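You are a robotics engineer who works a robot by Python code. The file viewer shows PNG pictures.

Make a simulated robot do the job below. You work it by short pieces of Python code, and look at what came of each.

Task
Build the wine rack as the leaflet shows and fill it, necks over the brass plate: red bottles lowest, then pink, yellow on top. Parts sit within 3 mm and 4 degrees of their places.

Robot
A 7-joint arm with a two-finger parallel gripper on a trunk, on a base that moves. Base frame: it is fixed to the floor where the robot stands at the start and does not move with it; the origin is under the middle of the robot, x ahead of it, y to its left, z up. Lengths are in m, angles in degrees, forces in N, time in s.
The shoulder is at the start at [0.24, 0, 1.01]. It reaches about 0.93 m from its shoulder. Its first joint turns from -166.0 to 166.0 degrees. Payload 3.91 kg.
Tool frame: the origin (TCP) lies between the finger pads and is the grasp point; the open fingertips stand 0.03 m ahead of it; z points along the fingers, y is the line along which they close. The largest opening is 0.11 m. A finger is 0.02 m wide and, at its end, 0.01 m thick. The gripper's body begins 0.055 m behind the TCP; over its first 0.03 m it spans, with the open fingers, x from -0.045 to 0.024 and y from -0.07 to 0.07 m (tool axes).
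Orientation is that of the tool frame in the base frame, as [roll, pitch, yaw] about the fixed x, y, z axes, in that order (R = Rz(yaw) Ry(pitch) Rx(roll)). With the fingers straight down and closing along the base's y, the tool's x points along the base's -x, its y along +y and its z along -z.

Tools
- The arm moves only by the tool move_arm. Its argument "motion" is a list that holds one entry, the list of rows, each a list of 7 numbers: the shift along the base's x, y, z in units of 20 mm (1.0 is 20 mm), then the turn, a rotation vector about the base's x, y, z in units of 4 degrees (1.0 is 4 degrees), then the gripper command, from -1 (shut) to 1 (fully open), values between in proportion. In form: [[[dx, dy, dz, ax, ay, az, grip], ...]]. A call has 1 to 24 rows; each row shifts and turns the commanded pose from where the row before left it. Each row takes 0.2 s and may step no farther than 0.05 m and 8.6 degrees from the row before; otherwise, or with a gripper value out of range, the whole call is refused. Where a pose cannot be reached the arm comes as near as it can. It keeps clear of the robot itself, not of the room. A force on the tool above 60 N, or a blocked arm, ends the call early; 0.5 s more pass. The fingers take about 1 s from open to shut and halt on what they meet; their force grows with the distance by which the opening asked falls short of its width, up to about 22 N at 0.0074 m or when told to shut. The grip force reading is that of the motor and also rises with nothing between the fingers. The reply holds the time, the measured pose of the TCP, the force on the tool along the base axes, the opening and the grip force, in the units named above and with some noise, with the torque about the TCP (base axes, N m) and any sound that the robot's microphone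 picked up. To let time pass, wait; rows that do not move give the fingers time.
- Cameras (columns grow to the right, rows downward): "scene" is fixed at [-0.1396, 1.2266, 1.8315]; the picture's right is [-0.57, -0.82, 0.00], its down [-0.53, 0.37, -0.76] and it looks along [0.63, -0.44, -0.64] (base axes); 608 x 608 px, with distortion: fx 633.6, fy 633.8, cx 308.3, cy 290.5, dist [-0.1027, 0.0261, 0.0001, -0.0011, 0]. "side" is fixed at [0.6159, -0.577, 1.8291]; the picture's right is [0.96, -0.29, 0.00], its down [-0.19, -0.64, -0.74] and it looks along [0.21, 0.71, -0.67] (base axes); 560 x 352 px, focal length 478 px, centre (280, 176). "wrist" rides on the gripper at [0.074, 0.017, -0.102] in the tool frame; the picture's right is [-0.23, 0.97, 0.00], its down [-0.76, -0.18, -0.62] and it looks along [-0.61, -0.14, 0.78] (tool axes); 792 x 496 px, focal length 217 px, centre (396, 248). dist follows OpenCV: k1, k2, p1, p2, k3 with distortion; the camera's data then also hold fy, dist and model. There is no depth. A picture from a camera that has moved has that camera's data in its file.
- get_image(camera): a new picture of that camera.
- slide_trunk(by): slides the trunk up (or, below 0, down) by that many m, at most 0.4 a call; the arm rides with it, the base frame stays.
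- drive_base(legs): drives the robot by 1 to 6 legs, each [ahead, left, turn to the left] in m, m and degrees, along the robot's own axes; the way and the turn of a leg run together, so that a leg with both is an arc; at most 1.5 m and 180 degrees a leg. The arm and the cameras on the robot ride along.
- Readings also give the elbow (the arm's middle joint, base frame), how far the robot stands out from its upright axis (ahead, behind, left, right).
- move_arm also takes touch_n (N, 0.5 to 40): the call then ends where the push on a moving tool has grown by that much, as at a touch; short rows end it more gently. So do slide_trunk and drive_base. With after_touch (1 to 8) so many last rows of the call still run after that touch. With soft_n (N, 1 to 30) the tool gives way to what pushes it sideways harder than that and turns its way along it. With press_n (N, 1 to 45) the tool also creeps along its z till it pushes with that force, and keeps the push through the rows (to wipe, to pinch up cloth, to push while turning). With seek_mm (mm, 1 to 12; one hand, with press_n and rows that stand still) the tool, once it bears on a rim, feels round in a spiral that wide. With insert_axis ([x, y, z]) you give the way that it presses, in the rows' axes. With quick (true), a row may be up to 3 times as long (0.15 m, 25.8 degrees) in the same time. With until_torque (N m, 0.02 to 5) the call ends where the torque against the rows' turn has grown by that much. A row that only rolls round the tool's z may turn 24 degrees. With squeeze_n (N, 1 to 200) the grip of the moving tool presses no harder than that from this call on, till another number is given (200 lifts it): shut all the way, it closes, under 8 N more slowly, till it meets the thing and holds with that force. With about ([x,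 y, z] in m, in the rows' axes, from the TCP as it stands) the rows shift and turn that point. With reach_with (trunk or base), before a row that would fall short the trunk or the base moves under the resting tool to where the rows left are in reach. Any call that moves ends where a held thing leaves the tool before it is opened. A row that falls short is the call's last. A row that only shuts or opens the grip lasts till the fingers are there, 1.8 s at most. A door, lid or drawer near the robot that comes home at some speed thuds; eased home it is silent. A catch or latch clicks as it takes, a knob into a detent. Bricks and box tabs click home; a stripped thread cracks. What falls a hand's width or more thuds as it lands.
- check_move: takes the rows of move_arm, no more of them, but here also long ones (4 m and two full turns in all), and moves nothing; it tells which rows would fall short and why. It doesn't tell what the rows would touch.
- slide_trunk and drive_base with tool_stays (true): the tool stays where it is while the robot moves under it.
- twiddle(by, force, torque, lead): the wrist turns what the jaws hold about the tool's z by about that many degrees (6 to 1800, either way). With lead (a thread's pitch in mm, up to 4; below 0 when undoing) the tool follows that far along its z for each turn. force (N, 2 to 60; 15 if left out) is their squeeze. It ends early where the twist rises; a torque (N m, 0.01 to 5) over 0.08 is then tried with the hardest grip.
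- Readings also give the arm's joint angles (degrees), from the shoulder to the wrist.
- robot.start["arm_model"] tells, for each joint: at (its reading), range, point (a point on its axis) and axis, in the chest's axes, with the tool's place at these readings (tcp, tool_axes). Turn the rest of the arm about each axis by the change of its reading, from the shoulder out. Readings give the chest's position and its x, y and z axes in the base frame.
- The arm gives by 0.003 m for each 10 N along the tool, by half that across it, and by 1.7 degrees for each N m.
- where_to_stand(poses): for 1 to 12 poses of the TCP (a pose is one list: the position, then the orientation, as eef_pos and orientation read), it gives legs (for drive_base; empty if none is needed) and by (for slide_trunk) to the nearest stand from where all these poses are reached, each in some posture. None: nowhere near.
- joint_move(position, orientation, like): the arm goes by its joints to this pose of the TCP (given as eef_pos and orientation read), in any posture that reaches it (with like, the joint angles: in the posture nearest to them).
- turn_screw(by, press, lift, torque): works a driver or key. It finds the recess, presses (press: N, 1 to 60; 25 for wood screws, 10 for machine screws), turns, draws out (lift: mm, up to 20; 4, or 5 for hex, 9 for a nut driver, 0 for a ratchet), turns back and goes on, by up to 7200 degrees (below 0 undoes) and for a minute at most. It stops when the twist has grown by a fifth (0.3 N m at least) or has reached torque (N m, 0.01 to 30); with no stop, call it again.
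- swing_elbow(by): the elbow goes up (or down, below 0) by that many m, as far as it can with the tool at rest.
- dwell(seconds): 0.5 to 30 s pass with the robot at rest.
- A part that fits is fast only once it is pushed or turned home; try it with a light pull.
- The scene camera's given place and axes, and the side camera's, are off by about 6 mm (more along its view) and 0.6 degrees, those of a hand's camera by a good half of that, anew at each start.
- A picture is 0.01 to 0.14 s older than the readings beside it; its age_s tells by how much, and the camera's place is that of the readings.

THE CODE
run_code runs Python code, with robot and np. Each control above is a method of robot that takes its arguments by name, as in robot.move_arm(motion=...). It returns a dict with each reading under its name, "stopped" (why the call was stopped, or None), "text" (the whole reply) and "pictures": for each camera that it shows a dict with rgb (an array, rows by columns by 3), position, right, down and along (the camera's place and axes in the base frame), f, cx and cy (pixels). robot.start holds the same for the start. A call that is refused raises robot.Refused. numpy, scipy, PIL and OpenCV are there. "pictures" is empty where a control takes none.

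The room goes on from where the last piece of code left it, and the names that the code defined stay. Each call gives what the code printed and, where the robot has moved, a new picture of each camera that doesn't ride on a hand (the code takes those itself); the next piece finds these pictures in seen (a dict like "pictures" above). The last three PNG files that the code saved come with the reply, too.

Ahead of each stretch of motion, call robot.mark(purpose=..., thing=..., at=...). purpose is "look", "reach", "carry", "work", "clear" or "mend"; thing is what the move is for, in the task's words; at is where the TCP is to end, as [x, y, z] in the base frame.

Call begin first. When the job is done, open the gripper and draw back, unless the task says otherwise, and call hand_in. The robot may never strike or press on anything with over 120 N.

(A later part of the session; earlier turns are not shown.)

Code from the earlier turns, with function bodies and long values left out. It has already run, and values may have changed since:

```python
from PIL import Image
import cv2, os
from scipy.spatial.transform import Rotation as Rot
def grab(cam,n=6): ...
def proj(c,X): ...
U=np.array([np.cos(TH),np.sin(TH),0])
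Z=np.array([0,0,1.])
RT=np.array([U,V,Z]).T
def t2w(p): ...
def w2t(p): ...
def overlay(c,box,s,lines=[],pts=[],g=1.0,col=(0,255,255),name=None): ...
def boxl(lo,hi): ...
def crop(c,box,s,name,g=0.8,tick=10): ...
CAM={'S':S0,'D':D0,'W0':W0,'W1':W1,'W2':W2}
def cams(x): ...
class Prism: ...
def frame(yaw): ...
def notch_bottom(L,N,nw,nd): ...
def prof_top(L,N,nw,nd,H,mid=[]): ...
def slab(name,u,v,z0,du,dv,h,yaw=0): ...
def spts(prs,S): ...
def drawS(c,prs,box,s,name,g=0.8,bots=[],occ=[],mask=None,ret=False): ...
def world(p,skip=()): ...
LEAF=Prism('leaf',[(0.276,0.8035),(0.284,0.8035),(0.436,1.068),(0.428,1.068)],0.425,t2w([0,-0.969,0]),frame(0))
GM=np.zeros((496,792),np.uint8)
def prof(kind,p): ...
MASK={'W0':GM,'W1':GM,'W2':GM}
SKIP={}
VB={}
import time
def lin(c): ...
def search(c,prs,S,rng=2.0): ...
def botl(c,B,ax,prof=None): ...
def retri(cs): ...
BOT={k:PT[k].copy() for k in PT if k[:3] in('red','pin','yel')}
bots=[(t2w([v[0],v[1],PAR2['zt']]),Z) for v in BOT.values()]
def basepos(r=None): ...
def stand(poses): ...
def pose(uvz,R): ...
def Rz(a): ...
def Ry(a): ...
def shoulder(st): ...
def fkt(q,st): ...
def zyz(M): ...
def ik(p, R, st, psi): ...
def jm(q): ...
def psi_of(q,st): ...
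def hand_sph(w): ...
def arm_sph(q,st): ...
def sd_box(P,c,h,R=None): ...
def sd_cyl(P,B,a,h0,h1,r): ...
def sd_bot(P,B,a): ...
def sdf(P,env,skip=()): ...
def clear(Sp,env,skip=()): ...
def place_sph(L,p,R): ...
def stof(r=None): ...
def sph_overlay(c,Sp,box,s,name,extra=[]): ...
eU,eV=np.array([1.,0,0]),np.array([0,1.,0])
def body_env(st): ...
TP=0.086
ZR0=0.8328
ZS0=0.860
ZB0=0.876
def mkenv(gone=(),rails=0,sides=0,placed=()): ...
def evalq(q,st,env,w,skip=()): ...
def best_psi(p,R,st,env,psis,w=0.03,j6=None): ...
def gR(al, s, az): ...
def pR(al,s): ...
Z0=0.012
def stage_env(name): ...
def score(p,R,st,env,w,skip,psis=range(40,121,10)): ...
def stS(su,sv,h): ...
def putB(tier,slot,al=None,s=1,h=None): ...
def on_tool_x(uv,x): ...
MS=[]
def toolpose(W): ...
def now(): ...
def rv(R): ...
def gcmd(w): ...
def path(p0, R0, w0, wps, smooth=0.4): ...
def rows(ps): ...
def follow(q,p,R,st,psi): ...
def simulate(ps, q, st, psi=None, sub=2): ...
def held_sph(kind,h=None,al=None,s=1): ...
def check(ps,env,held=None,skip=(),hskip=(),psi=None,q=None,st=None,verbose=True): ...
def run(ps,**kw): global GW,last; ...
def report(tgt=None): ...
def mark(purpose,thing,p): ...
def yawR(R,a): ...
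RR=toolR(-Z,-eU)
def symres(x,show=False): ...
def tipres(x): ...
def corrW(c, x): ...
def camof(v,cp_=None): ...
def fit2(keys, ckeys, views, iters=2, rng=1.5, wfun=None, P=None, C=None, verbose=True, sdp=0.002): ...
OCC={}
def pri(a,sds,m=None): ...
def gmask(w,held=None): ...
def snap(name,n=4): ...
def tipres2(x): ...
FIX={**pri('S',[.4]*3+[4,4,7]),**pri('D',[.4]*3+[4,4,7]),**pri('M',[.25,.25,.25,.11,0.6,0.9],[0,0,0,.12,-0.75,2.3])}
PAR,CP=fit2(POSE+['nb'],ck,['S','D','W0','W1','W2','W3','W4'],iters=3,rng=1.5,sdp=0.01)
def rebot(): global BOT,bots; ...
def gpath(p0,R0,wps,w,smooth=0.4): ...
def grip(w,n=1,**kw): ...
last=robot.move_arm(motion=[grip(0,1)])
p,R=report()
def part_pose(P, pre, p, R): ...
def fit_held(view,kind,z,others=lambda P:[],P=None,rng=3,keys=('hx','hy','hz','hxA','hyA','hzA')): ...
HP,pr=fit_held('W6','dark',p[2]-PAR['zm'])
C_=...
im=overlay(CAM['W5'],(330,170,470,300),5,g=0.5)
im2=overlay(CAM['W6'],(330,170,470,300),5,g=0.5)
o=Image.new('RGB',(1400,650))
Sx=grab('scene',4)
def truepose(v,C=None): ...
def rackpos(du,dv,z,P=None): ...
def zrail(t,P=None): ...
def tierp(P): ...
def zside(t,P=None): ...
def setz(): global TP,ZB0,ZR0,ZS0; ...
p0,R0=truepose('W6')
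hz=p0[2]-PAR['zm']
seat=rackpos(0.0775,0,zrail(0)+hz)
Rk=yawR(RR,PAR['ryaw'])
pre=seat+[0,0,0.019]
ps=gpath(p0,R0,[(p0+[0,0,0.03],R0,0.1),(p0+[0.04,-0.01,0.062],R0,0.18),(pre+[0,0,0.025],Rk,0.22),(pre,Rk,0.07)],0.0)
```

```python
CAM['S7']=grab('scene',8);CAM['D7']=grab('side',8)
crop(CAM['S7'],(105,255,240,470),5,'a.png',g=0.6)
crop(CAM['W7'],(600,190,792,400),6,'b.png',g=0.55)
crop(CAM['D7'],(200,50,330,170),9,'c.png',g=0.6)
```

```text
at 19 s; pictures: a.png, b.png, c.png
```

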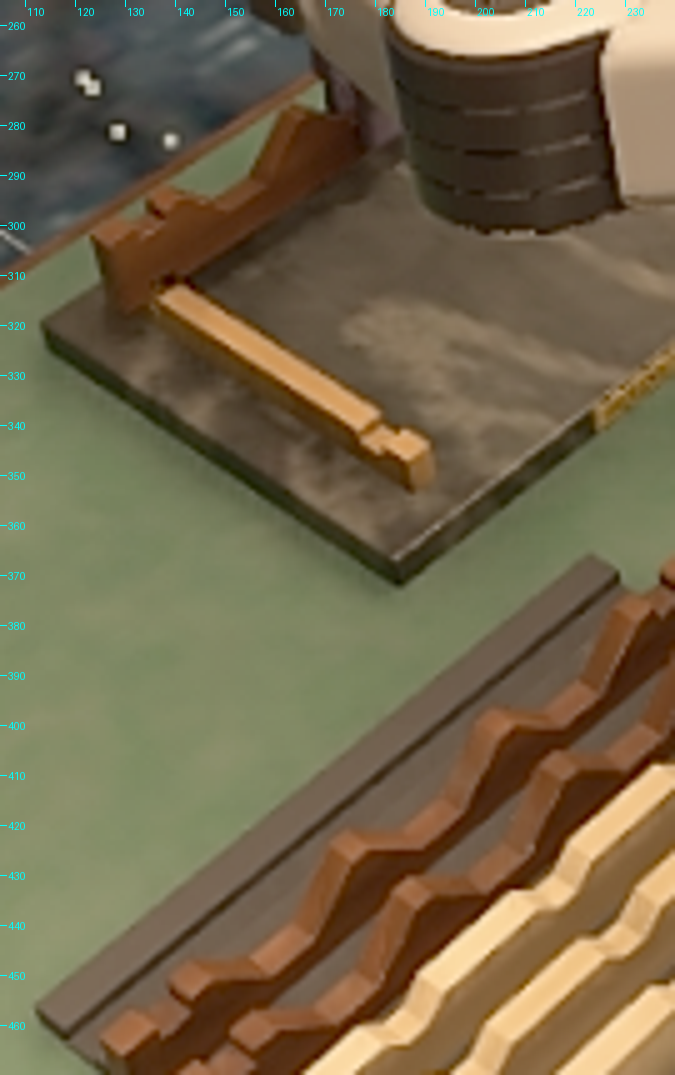

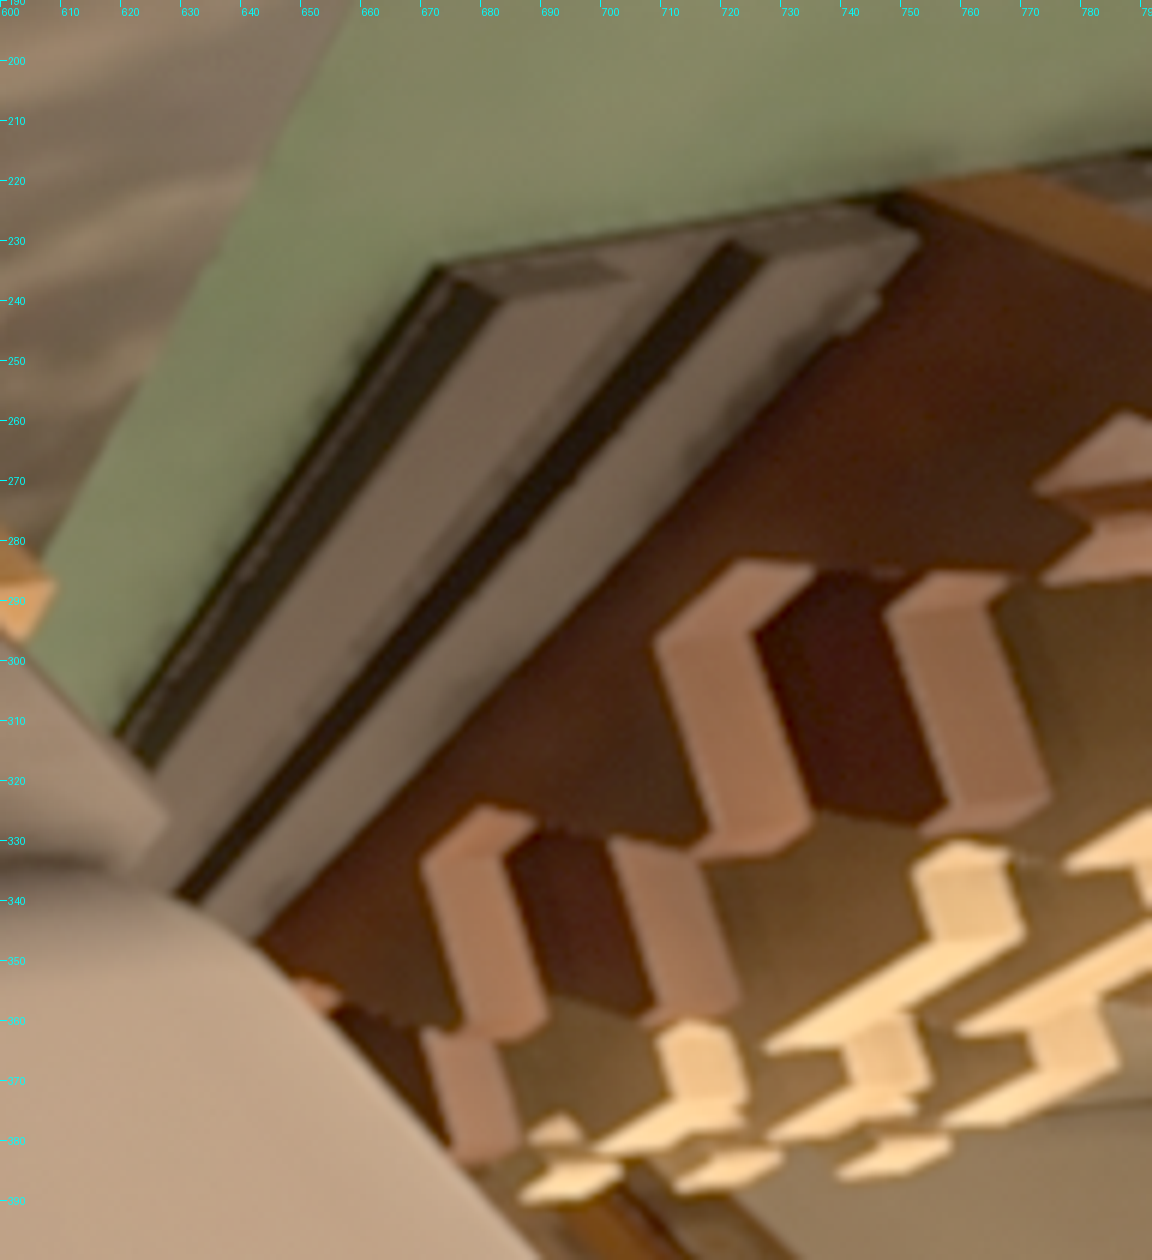

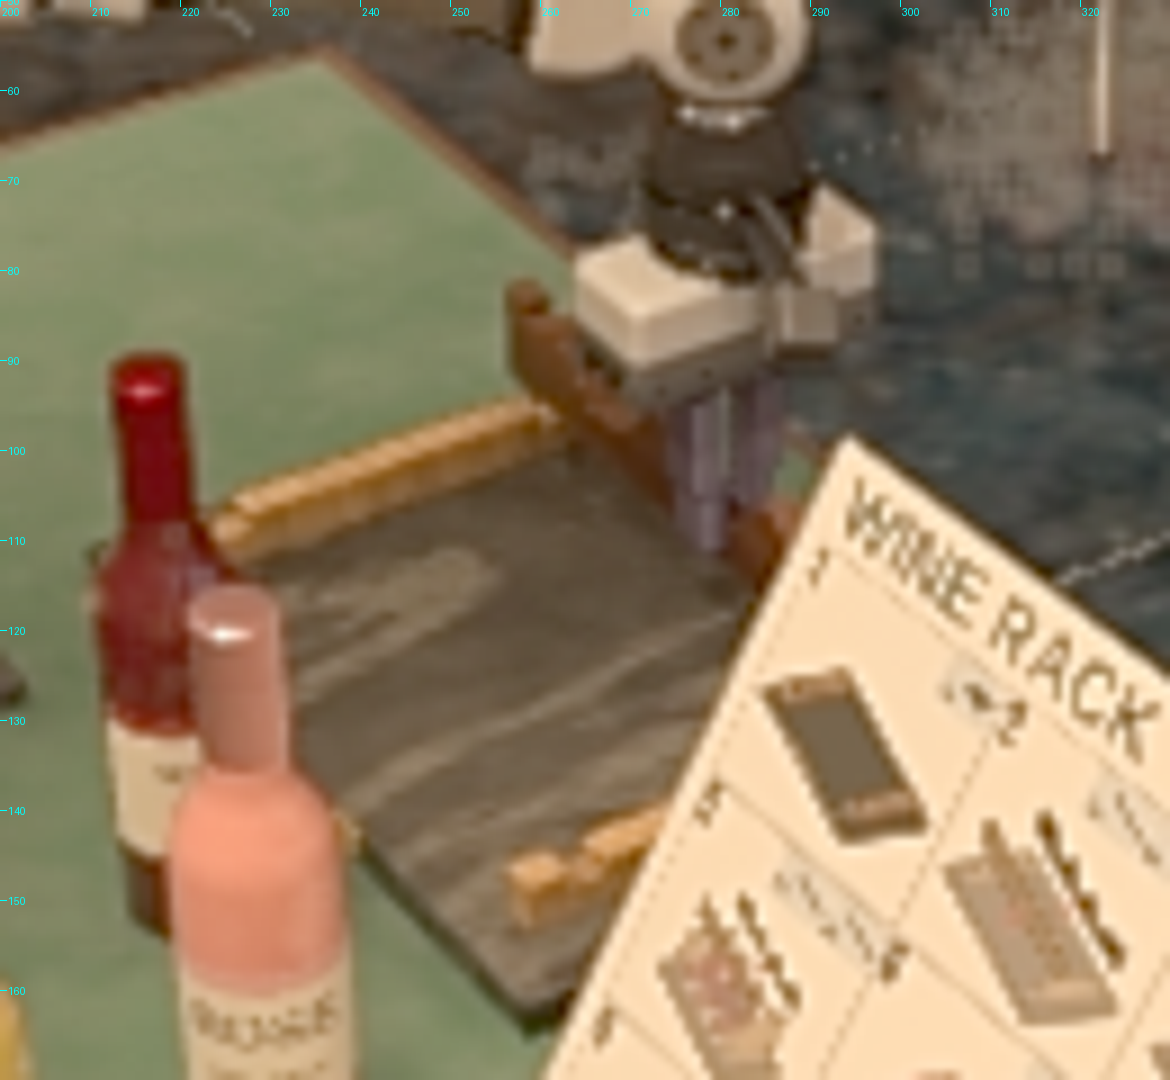

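```python
def world(p,skip=()):
    L=[]
    L.append(slab('base',p['bu'],p['rv'],p['zt'],p['bdu'],p['bdv'],p['zb']-p['zt'],p['ryaw']))
    A=frame(p['ryaw']);O=t2w([p['ru'],p['rv'],p['zb']])
    for nm,sg in(('runL',1),('runR',-1)): L.append(Prism(nm,prof('run',p),p['t'],O+A[:,1]*sg*p['Nr']/2,A))
    A=frame(p['syaw']);O=t2w([p['su'],p['sv'],p['zm']])
    for i in range(6): L.append(Prism('side%d'%i,prof('side',p),p['t'],O+RT@[p.get('su%d'%i,0),p.get('sv%d'%i,0),0]-A[:,1]*i*p['sp'],frame(p['syaw']+p.get('sy%d'%i,0))))
    rect=lambda l,h0,h1:[(-l/2,h0),(l/2,h0),(l/2,h1),(-l/2,h1)]
    for i in range(7): L.append(Prism('ribS%d'%i,rect(p['ribLs'],0,p['zrib']-p['zm']),p['ribw'],O-A[:,1]*(i-.5)*p['sp'],A))
    L.append(Prism('matS',rect(p['ribLs']+p['mx'],p['zt']-p['zm'],0),6*p['sp']+p['ribw']+p['my'],O-A[:,1]*2.5*p['sp'],A))
    A=frame(p['lyaw']+90);O=t2w([p['lu'],p['lv'],p['zm']])
    for i in range(6): L.append(Prism('rail%d'%i,prof('light' if i<3 else 'dark',p),p['t'],O+RT@[p.get('lu%d'%i,0),p.get('lv%d'%i,0),0]-A[:,1]*i*p['lp'],frame(p['lyaw']+90+p.get('ly%d'%i,0))))
    for i in range(7): L.append(Prism('ribL%d'%i,rect(p['ribLl'],0,p['zrib']-p['zm']),p['ribw'],O-A[:,1]*(i-.5)*p['lp'],A))
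    L.append(Prism('matL',rect(p['ribLl']+p['mx'],p['zt']-p['zm'],0),6*p['lp']+p['ribw']+p['my'],O-A[:,1]*2.5*p['lp'],A))
    return [x for x in L if x.name not in skip]
def prof(kind,p):
    if kind=='side': Hs=p['ztS']-p['zm'];return notch_bottom(p['Ls'],p['Ns'],p['nw'],p['nb'])+prof_top(p['Ls'],p['Ns'],p['nw'],p['nd'],Hs)
    if kind=='run': return [(-p['Ls']/2,0),(p['Ls']/2,0)]+prof_top(p['Ls'],p['Ns'],p['nw'],p['nd'],p['Hu'])
    k=kind[0];H=p['ztL']-p['zm'];mid=[]
    for c in(p['pitch'],0,-p['pitch']): mid+=[(c+p['w'+k]/2,H),(c+p['f'+k]/2,H-p['d'+k]),(c-p['f'+k]/2,H-p['d'+k]),(c-p['w'+k]/2,H)]
    return notch_bottom(p['Lr'],p['Nr'],p['nw'],p['nb'])+prof_top(p['Lr'],p['Nr'],p['nw'],p['nd'],H,mid)
PAR.update(ztL=0.8486,ztS=0.8806,zm=0.805,zrib=0.812,ribw=0.02,ribLl=0.306,ribLs=0.192,mx=0.004,my=0.002,nb=0.008,wd=0.071,fd=0.022,dd=0.0245)
for v in('W7','S7','D7'): SKIP[v]=('rail5',)
drawS(camof('W7'),world(PAR,['rail5']),(600,190,792,400),5,'a.png',g=0.55,bots=bots,occ=[LEAF],mask=MASK['W7'])
drawS(camof('S7'),world(PAR,['rail5']),(105,350,315,535),6,'b.png',g=0.6,bots=bots,occ=[LEAF])
drawS(camof('W0'),world(PAR),(470,55,690,250),5,'c.png',g=0.6,bots=bots,occ=[LEAF],mask=GM)
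```

```text
at 19 s; pictures: a.png, b.png, c.png
```

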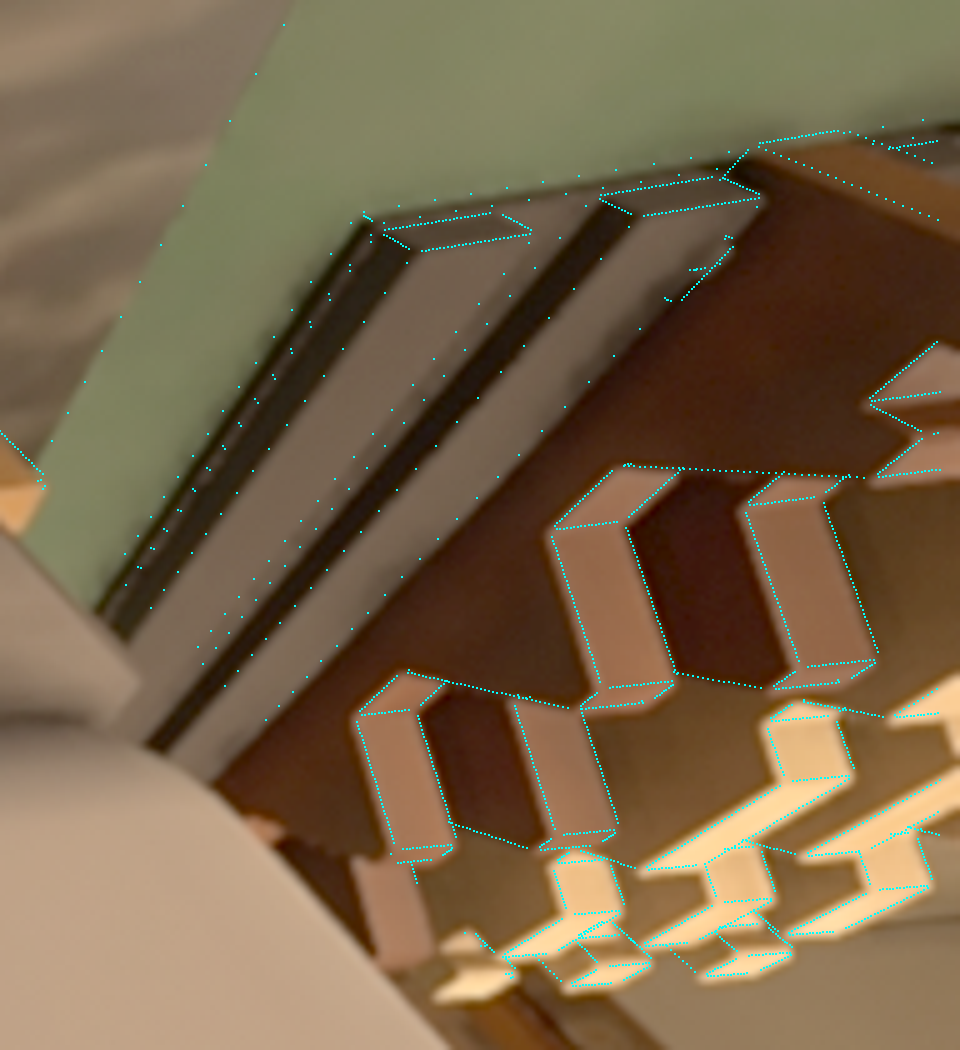

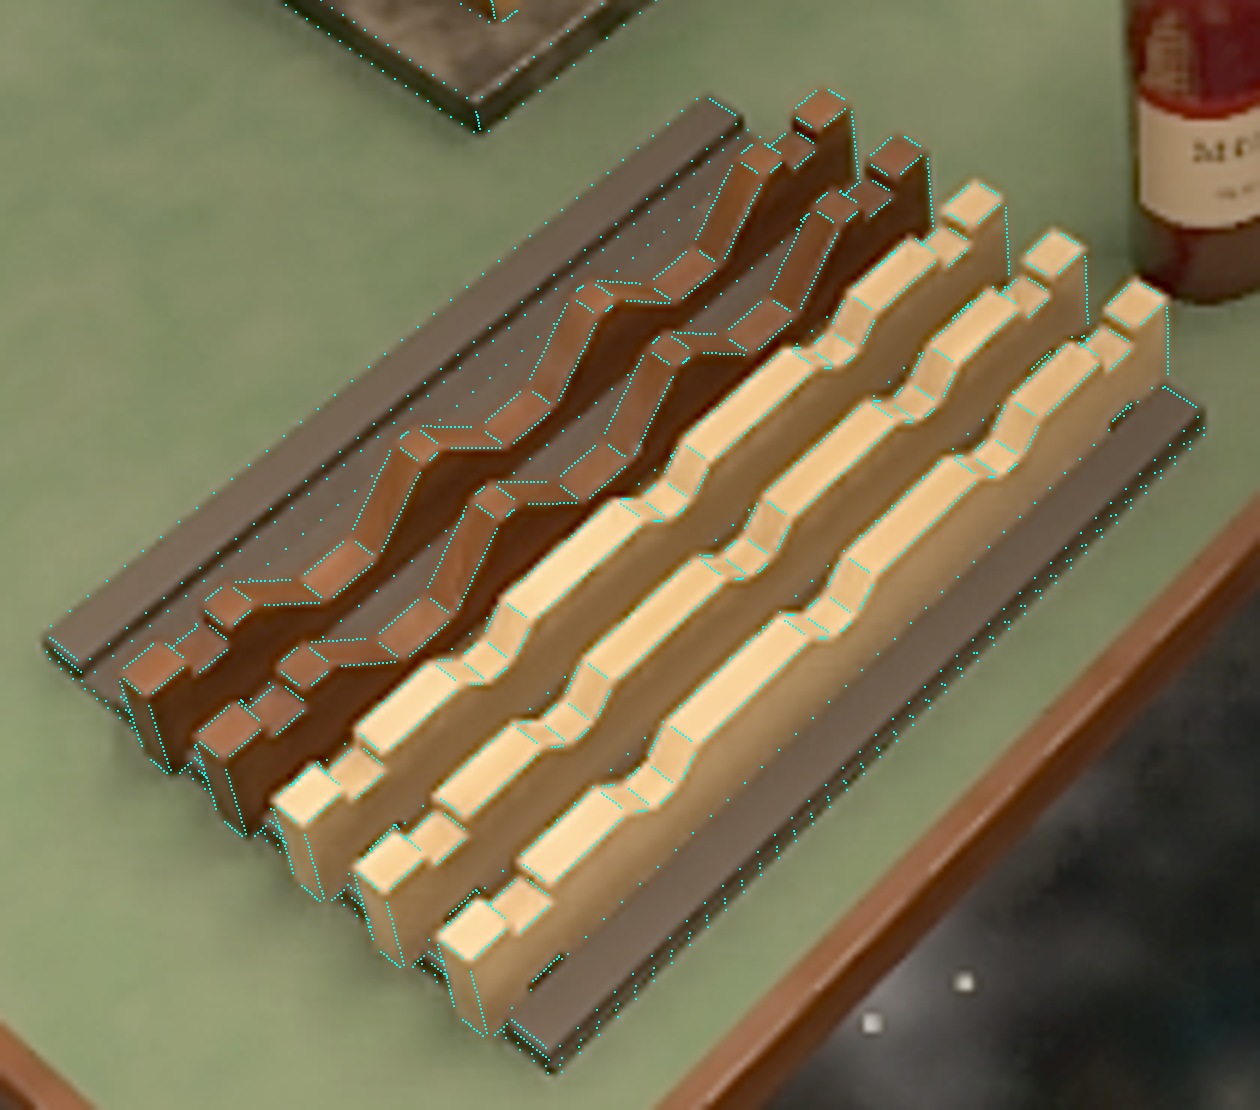

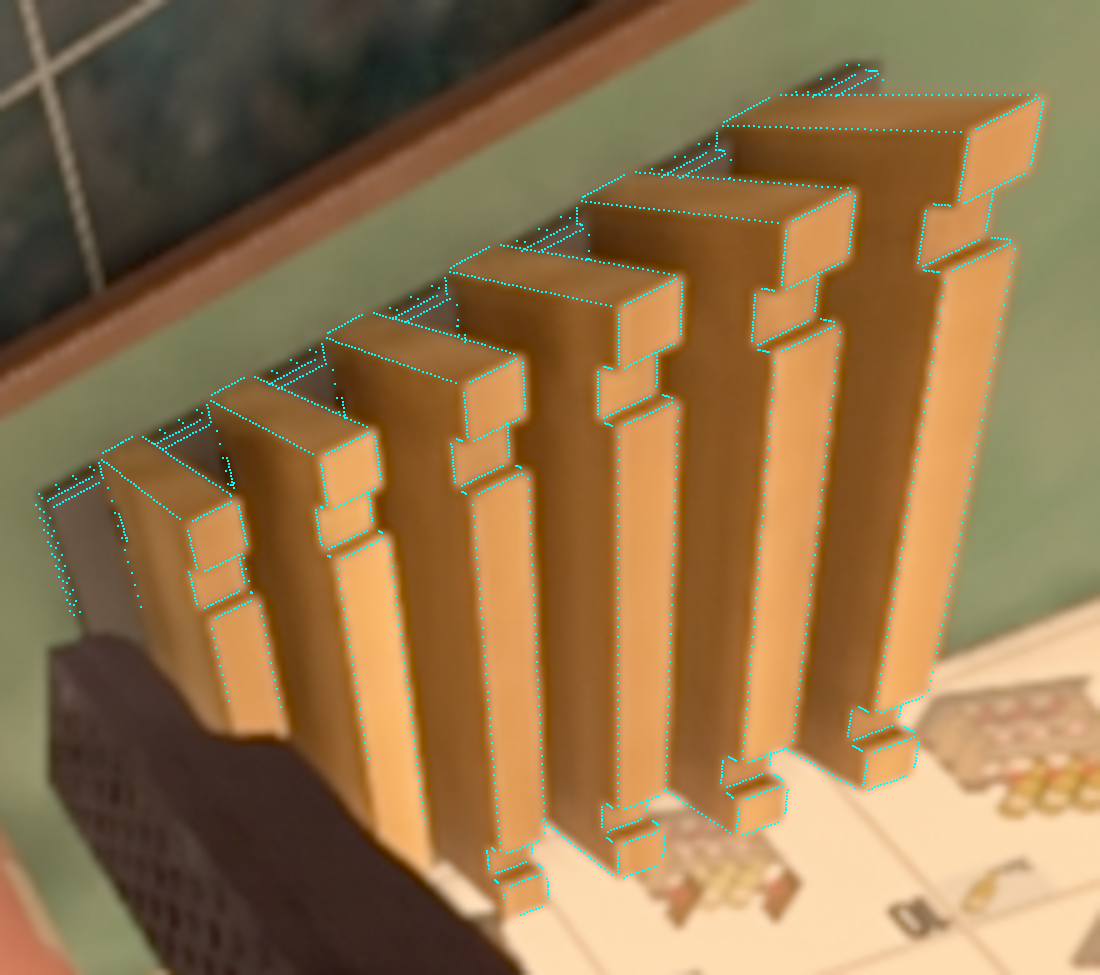

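```python
def armmask(v,r=None,grow=0.004):
    r=r or last;c=camof(v);st=stof(r);A,p,R=arm_sph(r['joint angles'],st);Sp=np.r_[A,place_sph(hand_sph(r['gripper_width'])[0],p,R)]
    m=np.zeros(c['rgb'].shape[:2],np.uint8);X=t2w(Sp[:,:3]);z=(X-c['position'])@c['along']
    for (x,y),rr in zip(proj(c,X),(Sp[:,3]+grow)*c['f']/z): cv2.circle(m,(int(x),int(y)),int(rr+1.5),1,-1)
    for o in body_env(st).values():
        X=t2w(np.concatenate(boxl(-o[2],o[2]))@o[3].T+o[1]);c2={k:x for k,x in c.items() if k!='dist'}
        if ((X-c['position'])@c['along']>0.05).all(): cv2.fillConvexPoly(m,cv2.convexHull(proj(c2,X).astype(np.int32)),1)
    return m
MASK['S7']=armmask('S7');MASK['D7']=armmask('D7')
def partw(P,pre,kind,yaw0):
    A=RT@Rot.from_rotvec(np.radians([P.get(pre+'uA',0),P.get(pre+'vA',0),0])).as_matrix()@Rz(np.radians(yaw0+P.get(pre+'yaw',0)))
    return Prism(pre,prof(kind,P),P['t'],t2w([P[pre+'u'],P[pre+'v'],P[pre+'z']]),A)
p7,R7=toolpose(CAM['W7'])
PAR.update(hu=p7[0],hv=p7[1],hz=p7[2]-0.0378,hyaw=0.0,huA=0,hvA=0)
EXTRA={v:[('h','dark',90)] for v in('W7','S7','D7')}
def wfun(P,v): return world(P,SKIP.get(v,()))+[partw(P,*e) for e in EXTRA.get(v,[])]
P_,C_=fit2(['hu','hv','hz','hyaw','huA','hvA'],pri('W7_',[1,1,1,.05,.05,.05]),['W7','S7','D7'],iters=3,rng=3,wfun=wfun,sdp=0.003)
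POSE=['zt','zm','zrib','ztL','ztS','zb','Hu','ru','rv','ryaw','bu','bdu','bdv','su','sv','syaw','lu','lv','lyaw','nb','ribw','ribLl','ribLs','mx','my']
ck=dict(FIX)
for v in('W0','W1','W2','W3','W4','W5','W6','W7'): ck.update(pri(v+'_',[.6,.6,.6,.04,.04,.04]))
t0=time.time()
PAR,CP=fit2(POSE+['hu','hv','hz','hyaw','huA','hvA'],ck,['S','D','W0','W1','W2','W3','W4','W5','W6','W7','S7','D7'],iters=3,rng=1.5,wfun=wfun,P=P_,C=C_,sdp=0.005)
print(time.time()-t0)
drawS(camof('S7'),wfun(PAR,'S7'),(105,265,205,375),10,'a.png',g=0.6,bots=bots,occ=[LEAF],mask=MASK['S7'])
drawS(camof('W7'),wfun(PAR,'W7'),(200,0,792,400),2.5,'b.png',g=0.6,bots=bots,occ=[LEAF],mask=MASK['W7'])
```

```text
W7 1003 0.20; S7 1586 0.15; D7 954 0.09; 
hu 0.5409(0.36), hv -0.5140(0.33), hz 0.8421(0.44), hyaw -0.1438(0.17), huA 0.1009(0.24), hvA 0.0894(0.29)
W7_0 0.10(0.26), W7_1 -1.49(0.30), W7_2 -0.38(0.25), W7_3 0.03(0.03), W7_4 0.00(0.04), W7_5 0.02(0.03)
S 2387 0.12; D 1082 0.08; W0 1224 0.13; W1 898 0.11; W2 2193 0.11; W3 1171 0.15; W4 2243 0.13; W5 1855 0.19; W6 1544 0.17; W7 1020 0.18; S7 1590 0.13; D7 966 0.08; 
zt 0.8007(0.79), zm 0.8053(0.77), zrib 0.8126(0.73), ztL 0.8488(0.72), ztS 0.8806(0.72), zb 0.8191(0.74), Hu 0.0225(0.23), ru 0.4636(0.33), rv -0.5139(0.41), ryaw 0.1288(0.05), bu 0.4639(0.35), bdu 0.2495(0.38), bdv 0.3476(0.26), su 0.1448(0.41), sv -0.8979(0.29), syaw 0.1718(0.05), lu 0.0733(0.32), lv -0.2476(0.30), lyaw 0.1539(0.04), nb 0.0082(0.55), ribw 0.0190(0.14), ribLl 0.3096(0.55), ribLs 0.1993(0.67), mx 0.0009(0.92), my 0.0035(0.63), hu 0.5410(0.47), hv -0.5136(0.52), hz 0.8425(0.88), hyaw -0.1384(0.19), huA 0.0771(0.26), hvA 0.1067(0.33)
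S0 -0.14(0.03), S1 0.01(0.04), S2 -0.10(0.03), S3 -3.84(0.99), S4 3.63(1.03), S5 -10.71(0.67), D0 0.16(0.04), D1 -0.03(0.05), D2 0.05(0.05), D3 1.16(1.38), D4 -0.49(1.20), D5 1.64(1.36), M0 0.21(0.02), M1 -0.27(0.03), M2 -0.01(0.03), M3 0.14(0.11), M4 -0.55(0.47), M5 2.67(0.62), W0_0 0.39(0.42), W0_1 -0.31(0.36), W0_2 -0.11(0.37), W0_3 -0.01(0.03), W0_4 0.01(0.03), W0_5 -0.01(0.03), W1_0 -0.22(0.43), W1_1 0.08(0.39), W1_2 -0.27(0.42), W1_3 -0.01(0.03), W1_4 0.01(0.03), W1_5 -0.00(0.03), W2_0 0.34(0.35), W2_1 0.35(0.35), W2_2 0.97(0.27), W2_3 0.00(0.02), W2_4 -0.03(0.03), W2_5 -0.03(0.02), W3_0 -0.03(0.40), W3_1 -0.22(0.38), W3_2 -0.08(0.29), W3_3 0.00(0.03), W3_4 0.02(0.03), W3_5 -0.04(0.02), W4_0 -0.42(0.29), W4_1 0.36(0.30), W4_2 -0.02(0.24), W4_3 0.00(0.03), W4_4 0.04(0.03), W4_5 0.04(0.02), W5_0 -0.36(0.28), W5_1 0.68(0.29), W5_2 0.78(0.24), W5_3 -0.01(0.02), W5_4 -0.00(0.03), W5_5 -0.01(0.02), W6_0 0.09(0.28), W6_1 -0.01(0.29), W6_2 -1.14(0.25), W6_3 0.01(0.02), W6_4 -0.02(0.03), W6_5 0.04(0.02), W7_0 0.17(0.35), W7_1 -1.09(0.37), W7_2 -0.13(0.31), W7_3 0.01(0.03), W7_4 -0.00(0.03), W7_5 0.01(0.03)
32.724727153778076
at 19 s; pictures: a.png, b.png
```

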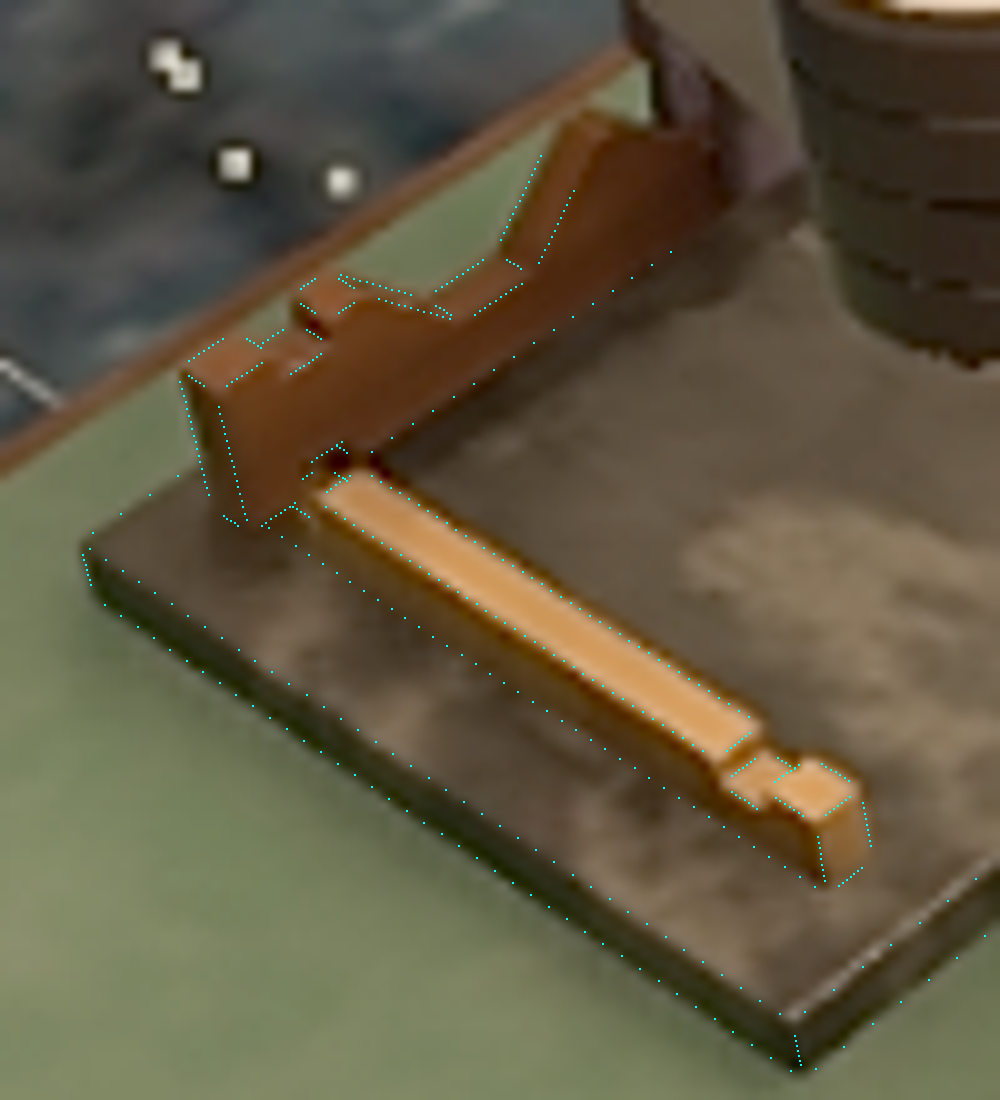

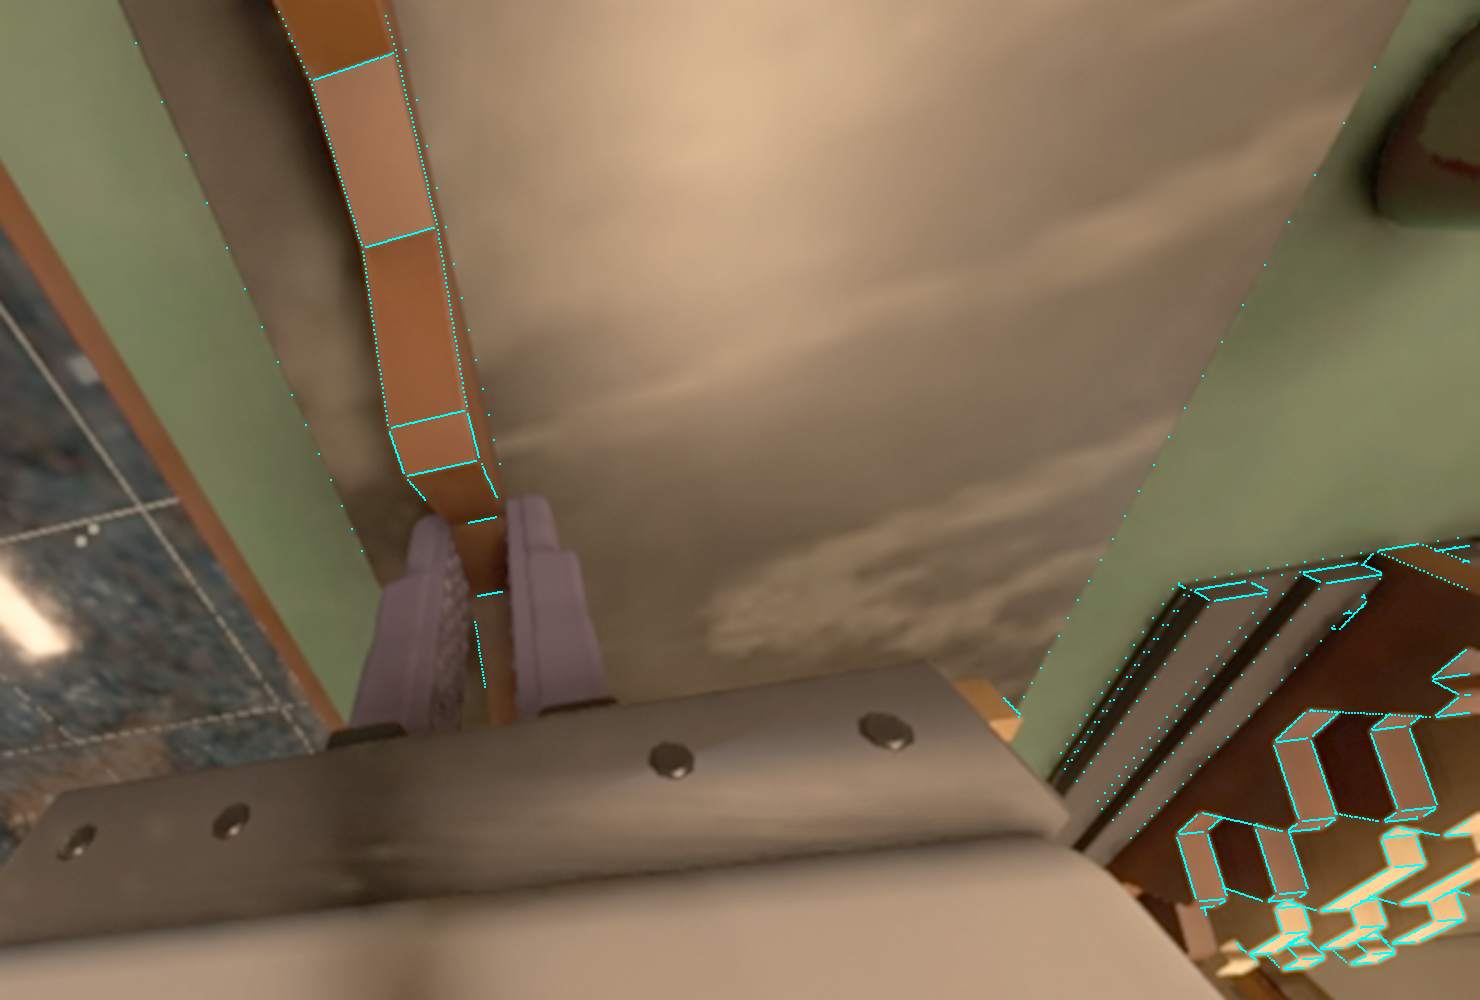

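```python
def tierp(P): return P['ztS']+P['ztL']-2*P['zm']-2*(P['nd']+P['nb'])
def zside(t,P=None): P=P or PAR;return zrail(t,P)+P['ztL']-P['zm']-P['nd']-P['nb']
PAR['nb']=0.008
def setz():
    global TP,ZR0,ZS0,ZB0
    TP=tierp(PAR);ZR0=zrail(0);ZS0=zside(0);ZB0=ZR0+PAR['ztL']-PAR['zm']+0.004;print(TP,ZR0,ZS0,ZB0)
setz()
def row(d=(0,0,0),r=(0,0,0),w=0): return [float(x) for x in np.r_[RT@np.array(d,float)/0.02,RT@np.array(r,float)/4,gcmd(w)]]
p0,R0=truepose('W7');tg=rackpos(0.0775,0,zrail(0));d=tg-[PAR['hu'],PAR['hv'],PAR['hz']];print(d)
rw=[row([d[0],d[1],0],[0,0,PAR['ryaw']-PAR['hyaw']])]+[row([0,0,(d[2]-0.002)/5])]*5+[row()]
last=robot.move_arm(motion=[rw],touch_n=4);p,R=report((p0+d,R0));print(last['text'])
```

```text
0.0867116020782566 0.8255905102415875 0.8530264669655591 0.8730264669655591
[ 0.0001 -0.0001 -0.0169]
t 20.9 at [ 0.5413 -0.5124  0.8632] err mm [0.1 1.  0.2] deg [0.19 0.02 0.05] F [-0.6 -0.2 -0.5] T [-0.01  0.03  0.  ] w 0.0133 g 22.3 stop stopped in row 7: the force on the tool changed by as much as was asked; the commanded pose now lies on the row's line, as far along as the tool got
    q [-22.5, 86.4, 98.7, 79.4, 92.2, 80.7, 57.4] psi 86 shz 1.1562 []
time_s: 20.9
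eef_pos: [1.0364, 0.8101, 0.863]
orientation: [-179.8, 0.2, -73.4]
contact_force: [-0.5, -0.4, -0.5]
ft_torque: [-0.02, 0.03, 0.0]
gripper_width: 0.0133
grasp_force: 22.3
joint angles: [-22.5, 86.4, 98.7, 79.4, 92.2, 80.7, 57.4]
elbow: [0.6854, 0.8726, 1.13]
joints allow a turn about the tool's z of: [110.0, -230.0]
trunk travel left (down, up): [-0.671, 0.011]
robot x, y, heading: [0.3114, 0.4074, 41.4]
stands out: [0.868, 0.34, 0.34, 0.34]
chest position: [0.4195, 0.4989, 1.1562]
chest axes: [[0.7502, 0.6612, 0.0001], [-0.6612, 0.7502, 0.0], [0.0, 0.0, 1.0]]
stopped in row 7: the force on the tool changed by as much as was asked; the commanded pose now lies on the row's line, as far along as the tool got
at 21 s; pictures: scene, side
```

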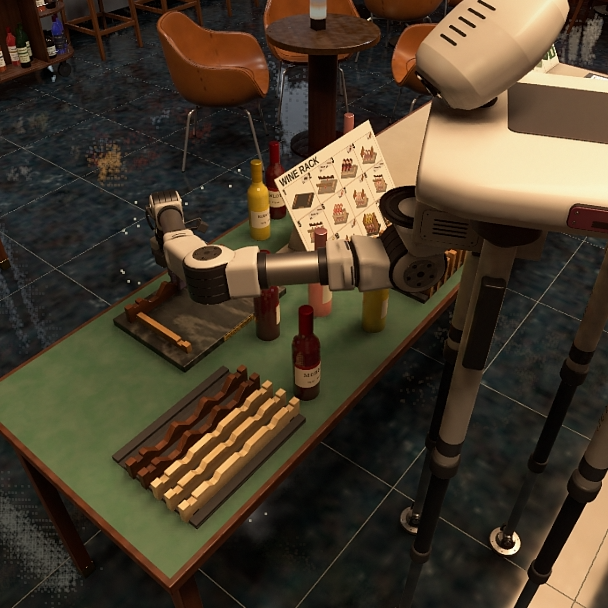

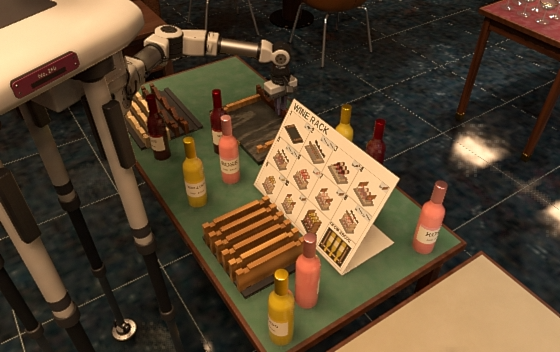

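```python
def mkenv(gone=(),rails=0,sides=0,placed=()):
    p=PAR;zt=p['zt'];e={'table':('box',np.array([0.32,-0.64,zt-0.04]),np.array([0.325,0.645,0.04])),'table2':('box',np.array([0.32,-1.9,zt-0.04]),np.array([0.325,0.6,0.04])),
     'base':('box',np.array([p['ru'],p['rv'],p['zb']-0.009]),np.array([0.125,0.174,0.009]))}
    a=np.arctan2(0.152,0.2645);e['leaf']=('box',np.array([0.359,-0.968,0.934]),np.array([0.006,0.215,0.155]),Ry(a))
    e['leafback']=('box',np.array([0.42,-0.968,0.88]),np.array([0.055,0.16,0.08]))
    for k,v in BOT.items():
        if k not in gone: e[k]=('bot',np.array([v[0],v[1],zt]),Z)
    e['trayS']=('box',np.array([p['su'],p['sv']-0.09,p['zrib']-0.006]),np.array([0.1,0.118,0.006]));e['trayL']=('box',np.array([p['lu']+0.09,p['lv'],p['zrib']-0.006]),np.array([0.118,0.155,0.006]))
    for i in range(6):
        if 'side%d'%i not in gone: e['side%d'%i]=('box',np.array([p['su'],p['sv']-i*p['sp'],p['ztS']-0.0375]),np.array([0.102,0.007,0.0375]))
        if 'rail%d'%i not in gone: e['rail%d'%i]=('box',np.array([p['lu']+i*p['lp'],p['lv'],p['ztL']-0.022]),np.array([0.007,0.16,0.022]))
    for sg in(-1,1): e['run%d'%sg]=('box',np.array([p['ru'],p['rv']+sg*0.135,p['zb']+0.0112]),np.array([0.102,0.007,0.0113]))
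    for i in range(rails): e['R%d'%i]=('box',np.array([p['ru']+(0.0775 if i%2==0 else -0.0775),p['rv'],ZR0+0.022+TP*(i//2)]),np.array([0.007,0.16,0.022]))
    for i in range(sides): e['S%d'%i]=('box',np.array([p['ru'],p['rv']+(0.135 if i%2==0 else -0.135),ZS0+0.0377+TP*(i//2)]),np.array([0.102,0.007,0.0377]))
    for tier,slot in placed: e['B%d%d'%(tier,slot)]=('bot',np.array([p['ru']+0.116,p['rv']+0.08*slot,ZB0+TP*tier]),-eU)
    return e
def held_sph(kind,h=None,al=None,s=1):
    if kind=='rail': return np.array([(x,0,z,0.0075) for x in np.linspace(-0.153,0.153,22) for z in(h-0.0075,h-0.036)])
    if kind=='side': return np.array([(x,0,z,0.0075) for x in np.linspace(-0.095,0.095,14) for z in(h-0.0075,h-0.037,h-0.068)])
    a=np.array([s*np.cos(np.radians(al)),0,-np.sin(np.radians(al))]);c=np.array([0,0,Z0])
    L=[np.r_[c+a*(t-h),0.028] for t in np.linspace(0.028,0.145,8)]+[np.r_[c+a*(t-h),0.014] for t in np.linspace(0.17,0.222,5)]
    b=np.cross(a,[0,1,0]);L+=[np.r_[c+a*(0.008-h)+0.02*(np.cos(t)*b+np.sin(t)*np.array([0,1,0])),0.008] for t in np.arange(8)*np.pi/4]
    return np.array(L)
def est():
    p,R=now();b=np.mean(np.array(MS)[:,:3],0);return (p+w2t(last['eef_pos'])-R@b)/2,R
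def railgrasp(i):
    o=Rz(np.radians(PAR['lyaw']))@[i*PAR['lp'],0,0];return np.array([PAR['lu'],PAR['lv'],(0.8205 if i<3 else PAR['zrib']+0.002)+0.03])+o,yawR(RR,PAR['lyaw'])
GONE=['rail5'];NR=1;NS=0;PLACED=[]
def envnow(extra=()): return mkenv(list(GONE)+list(extra),NR,NS,PLACED)
p0,R0=est();g,Rg=railgrasp(2)
ps=gpath(p0,R0,[(p0+[0,0,0.035],R0,0.12),(p0+[-0.03,0.02,0.065],R0,0.2),(g+[0.02,-0.013,0.075],Rg,0.24),(g+[0,0,0.045],Rg,0.14),(g,Rg,0.08)],0.023)
check(ps,envnow(),skip=['R0','rail2'])
mark('clear','dark rail',p0+[0,0,0.05])
last=robot.move_arm(motion=[grip(0.023)]);report()
mark('reach','light rail',g)
run(ps)
snap('W8');SKIP['W8']=('rail5',)
_,CP=fit2([],pri('W8_',[1,1,1,.05,.05,.05]),['W8'],iters=3,rng=3,wfun=wfun);print(truepose('W8')[0]-g)
```

```text
18 rows {'arm': (0.0667, 'redB', 0.0), 'hand': (0.0479, 'R0', 0.0), 'fing': (0.0031, 'rail1', 18.0), 'self': (0.0527, 'legs', 15.0), 'joint': (22.2, 4.0, 12.0), 'ok': True, 'step': np.float64(7.5)} end [-97.  87. 105. 122. 101.  79.  88.] psi 86
t 21.9 at [ 0.5413 -0.5123  0.8632] F [ 0.3 -0.5  0.6] T [ 0.01 -0.01  0.02] w 0.0232 g 0.1 stop None
    q [-22.5, 86.4, 98.7, 79.4, 92.2, 80.7, 57.4] psi 86 shz 1.1562 []
t 26.0 at [ 0.1447 -0.2487  0.8515] err mm [-0.7 -1.3  1. ] deg [ 0.13 -0.12 -0.04] F [ 0.2 -0.2 -0.2] T [0.02 0.02 0.01] w 0.0232 g 0.1 stop None
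    q [-96.6, 90.6, 106.1, 123.1, 98.6, 76.1, 87.3] psi 82 shz 1.1531 []
W8 1587 0.22; 
W8_0 0.59(0.06), W8_1 0.68(0.07), W8_2 -0.61(0.04), W8_3 -0.03(0.04), W8_4 -0.01(0.03), W8_5 -0.06(0.01)
[ 0.     -0.0007  0.0004]
at 26 s; pictures: scene, side
```

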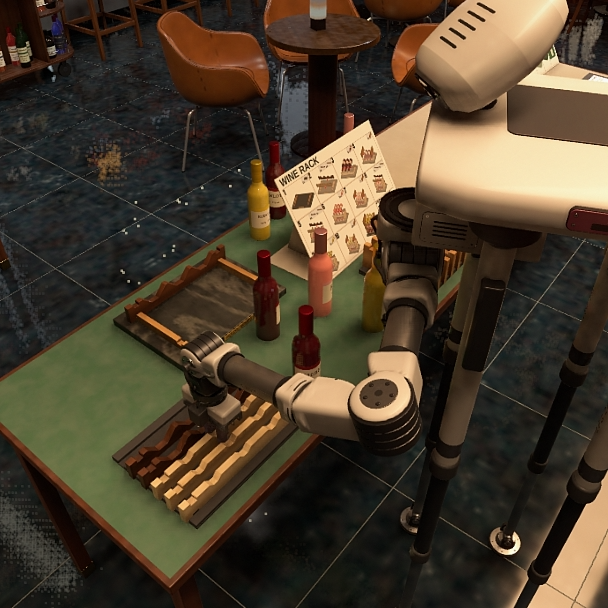

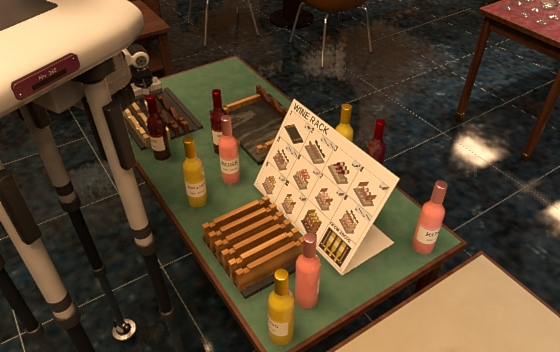

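```python
p0,R0=truepose('W8');hz=p0[2]-PAR['zm'];dv0=p0[1]-g[1]
seat=rackpos(-0.0775,dv0,zrail(0)+hz);Rk=yawR(RR,PAR['ryaw']);pre=seat+[0,0,0.021]
ps=gpath(p0,R0,[(p0+[0,0,0.045],R0,0.12),(p0+[0.02,0,0.07],R0,0.18),([0.385,-0.34,0.925],Rk,0.22),([0.395,-0.46,0.915],Rk,0.18),(pre+[0,0,0.018],Rk,0.12),(pre,Rk,0.06)],0.0)
GONE.append('rail2')
res,_=check(ps,envnow(),held=held_sph('rail',hz),hskip=['table','trayL'])
assert res['arm'][0]>0.025 and res['hand'][0]>0.015 and res['held'][0]>0.002
last=robot.move_arm(motion=[grip(0)]);report()
mark('carry','light rail',seat)
run(ps)
def shots(n,w=4,f=6):
    snap('W%d'%n,w);CAM['S%d'%n]=grab('scene',f);CAM['D%d'%n]=grab('side',f)
    vs=['W%d'%n,'S%d'%n,'D%d'%n]
    for v in vs[1:]: MASK[v]=armmask(v)
    for v in vs:
        SKIP[v]=tuple(GONE);EXTRA[v]=list(PARTS)
        VB[v]=[(t2w([b[0],b[1],PAR['zt']]),Z) for k,b in BOT.items() if k not in GONE]+[(t2w([PAR['ru']+0.116,PAR['rv']+0.08*s,ZB0+TP*t]),-U) for t,s in PLACED]
    return vs
def setpart(pre,pos,yaw=None):
    PAR.update({pre+'u':pos[0],pre+'v':pos[1],pre+'z':pos[2],pre+'yaw':PAR['ryaw'] if yaw is None else yaw,pre+'uA':0.,pre+'vA':0.})
PARTS=[('R0','dark',90)];setpart('R0',rackpos(0.0775,0,zrail(0)))
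def measure_held(n,kind,hz,rng=3,extra_keys=()):
    global PAR,CP
    vs=shots(n);p,R=toolpose(CAM[vs[0]]);setpart('h',p-[0,0,hz])
    for v in vs: EXTRA[v]=list(PARTS)+[('h',kind,0 if kind=='side' else 90)]
    PAR,CP=fit2(['hu','hv','hz','hyaw','huA','hvA']+list(extra_keys),pri(vs[0]+'_',[.8,.8,.8,.04,.04,.04]),vs,iters=4,rng=rng,wfun=wfun,sdp=0.002)
    return vs
vs=measure_held(9,'light',hz,extra_keys=['R0u','R0v','R0z','R0yaw'])
print('target',rackpos(-0.0775,0,zrail(0)),rackpos(0.0775,0,zrail(0)))
drawS(camof('W9'),wfun(PAR,'W9'),(0,0,792,400),1.9,'a.png',g=0.7,bots=VB['W9'],occ=[LEAF],mask=MASK['W9'])
drawS(camof('S9'),wfun(PAR,'S9'),(105,235,295,380),6,'b.png',g=0.7,bots=VB['S9'],occ=[LEAF],mask=MASK['S9'])
```

```text
18 rows {'arm': (0.0554, 'redA', 18.0), 'hand': (0.0245, 'redA', 18.0), 'fing': (0.0067, 'rail1', 0.0), 'self': (0.0547, 'legs', 2.0), 'joint': (23.2, 4.0, 2.5), 'held': (0.005, 'run-1', 18.0), 'heldself': (0.186, '', 14.5), 'ok': True, 'step': np.float64(6.8)} end [-43.  93. 101. 116.  92.  79.  42.] psi 82
t 26.5 at [ 0.1446 -0.2488  0.8513] F [-0.  -1.5  0.1] T [0.   0.01 0.02] w 0.0136 g 22.0 stop None
    q [-96.5, 90.6, 106.1, 123.2, 98.6, 76.1, 87.2] psi 82 shz 1.1531 []
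t 30.4 at [ 0.3869 -0.5148  0.8918] err mm [ 0.9 -0.1 -0.3] deg [-0.25  0.25 -0.14] F [-0.3  0.2 -1.6] T [ 0.01 -0.01 -0.01] w 0.0136 g 22.2 stop None
    q [-42.6, 90.8, 99.8, 115.4, 93.3, 80.9, 41.8] psi 84 shz 1.1582 []
W9 1091 0.14; S9 1491 0.14; D9 953 0.08; 
hu 0.3853(0.18), hv -0.5141(0.12), hz 0.8471(0.22), hyaw 0.1325(0.06), huA -0.0954(0.14), hvA 0.3859(0.13), R0u 0.5409(0.39), R0v -0.5132(0.12), R0z 0.8266(0.35), R0yaw 0.1132(0.11)
W9_0 -1.31(0.19), W9_1 -0.01(0.12), W9_2 0.48(0.09), W9_3 0.05(0.03), W9_4 0.03(0.03), W9_5 0.05(0.01)
target [ 0.3861 -0.514   0.8256] [ 0.5411 -0.5137  0.8256]
at 30 s; pictures: scene, side, a.png, b.png
```

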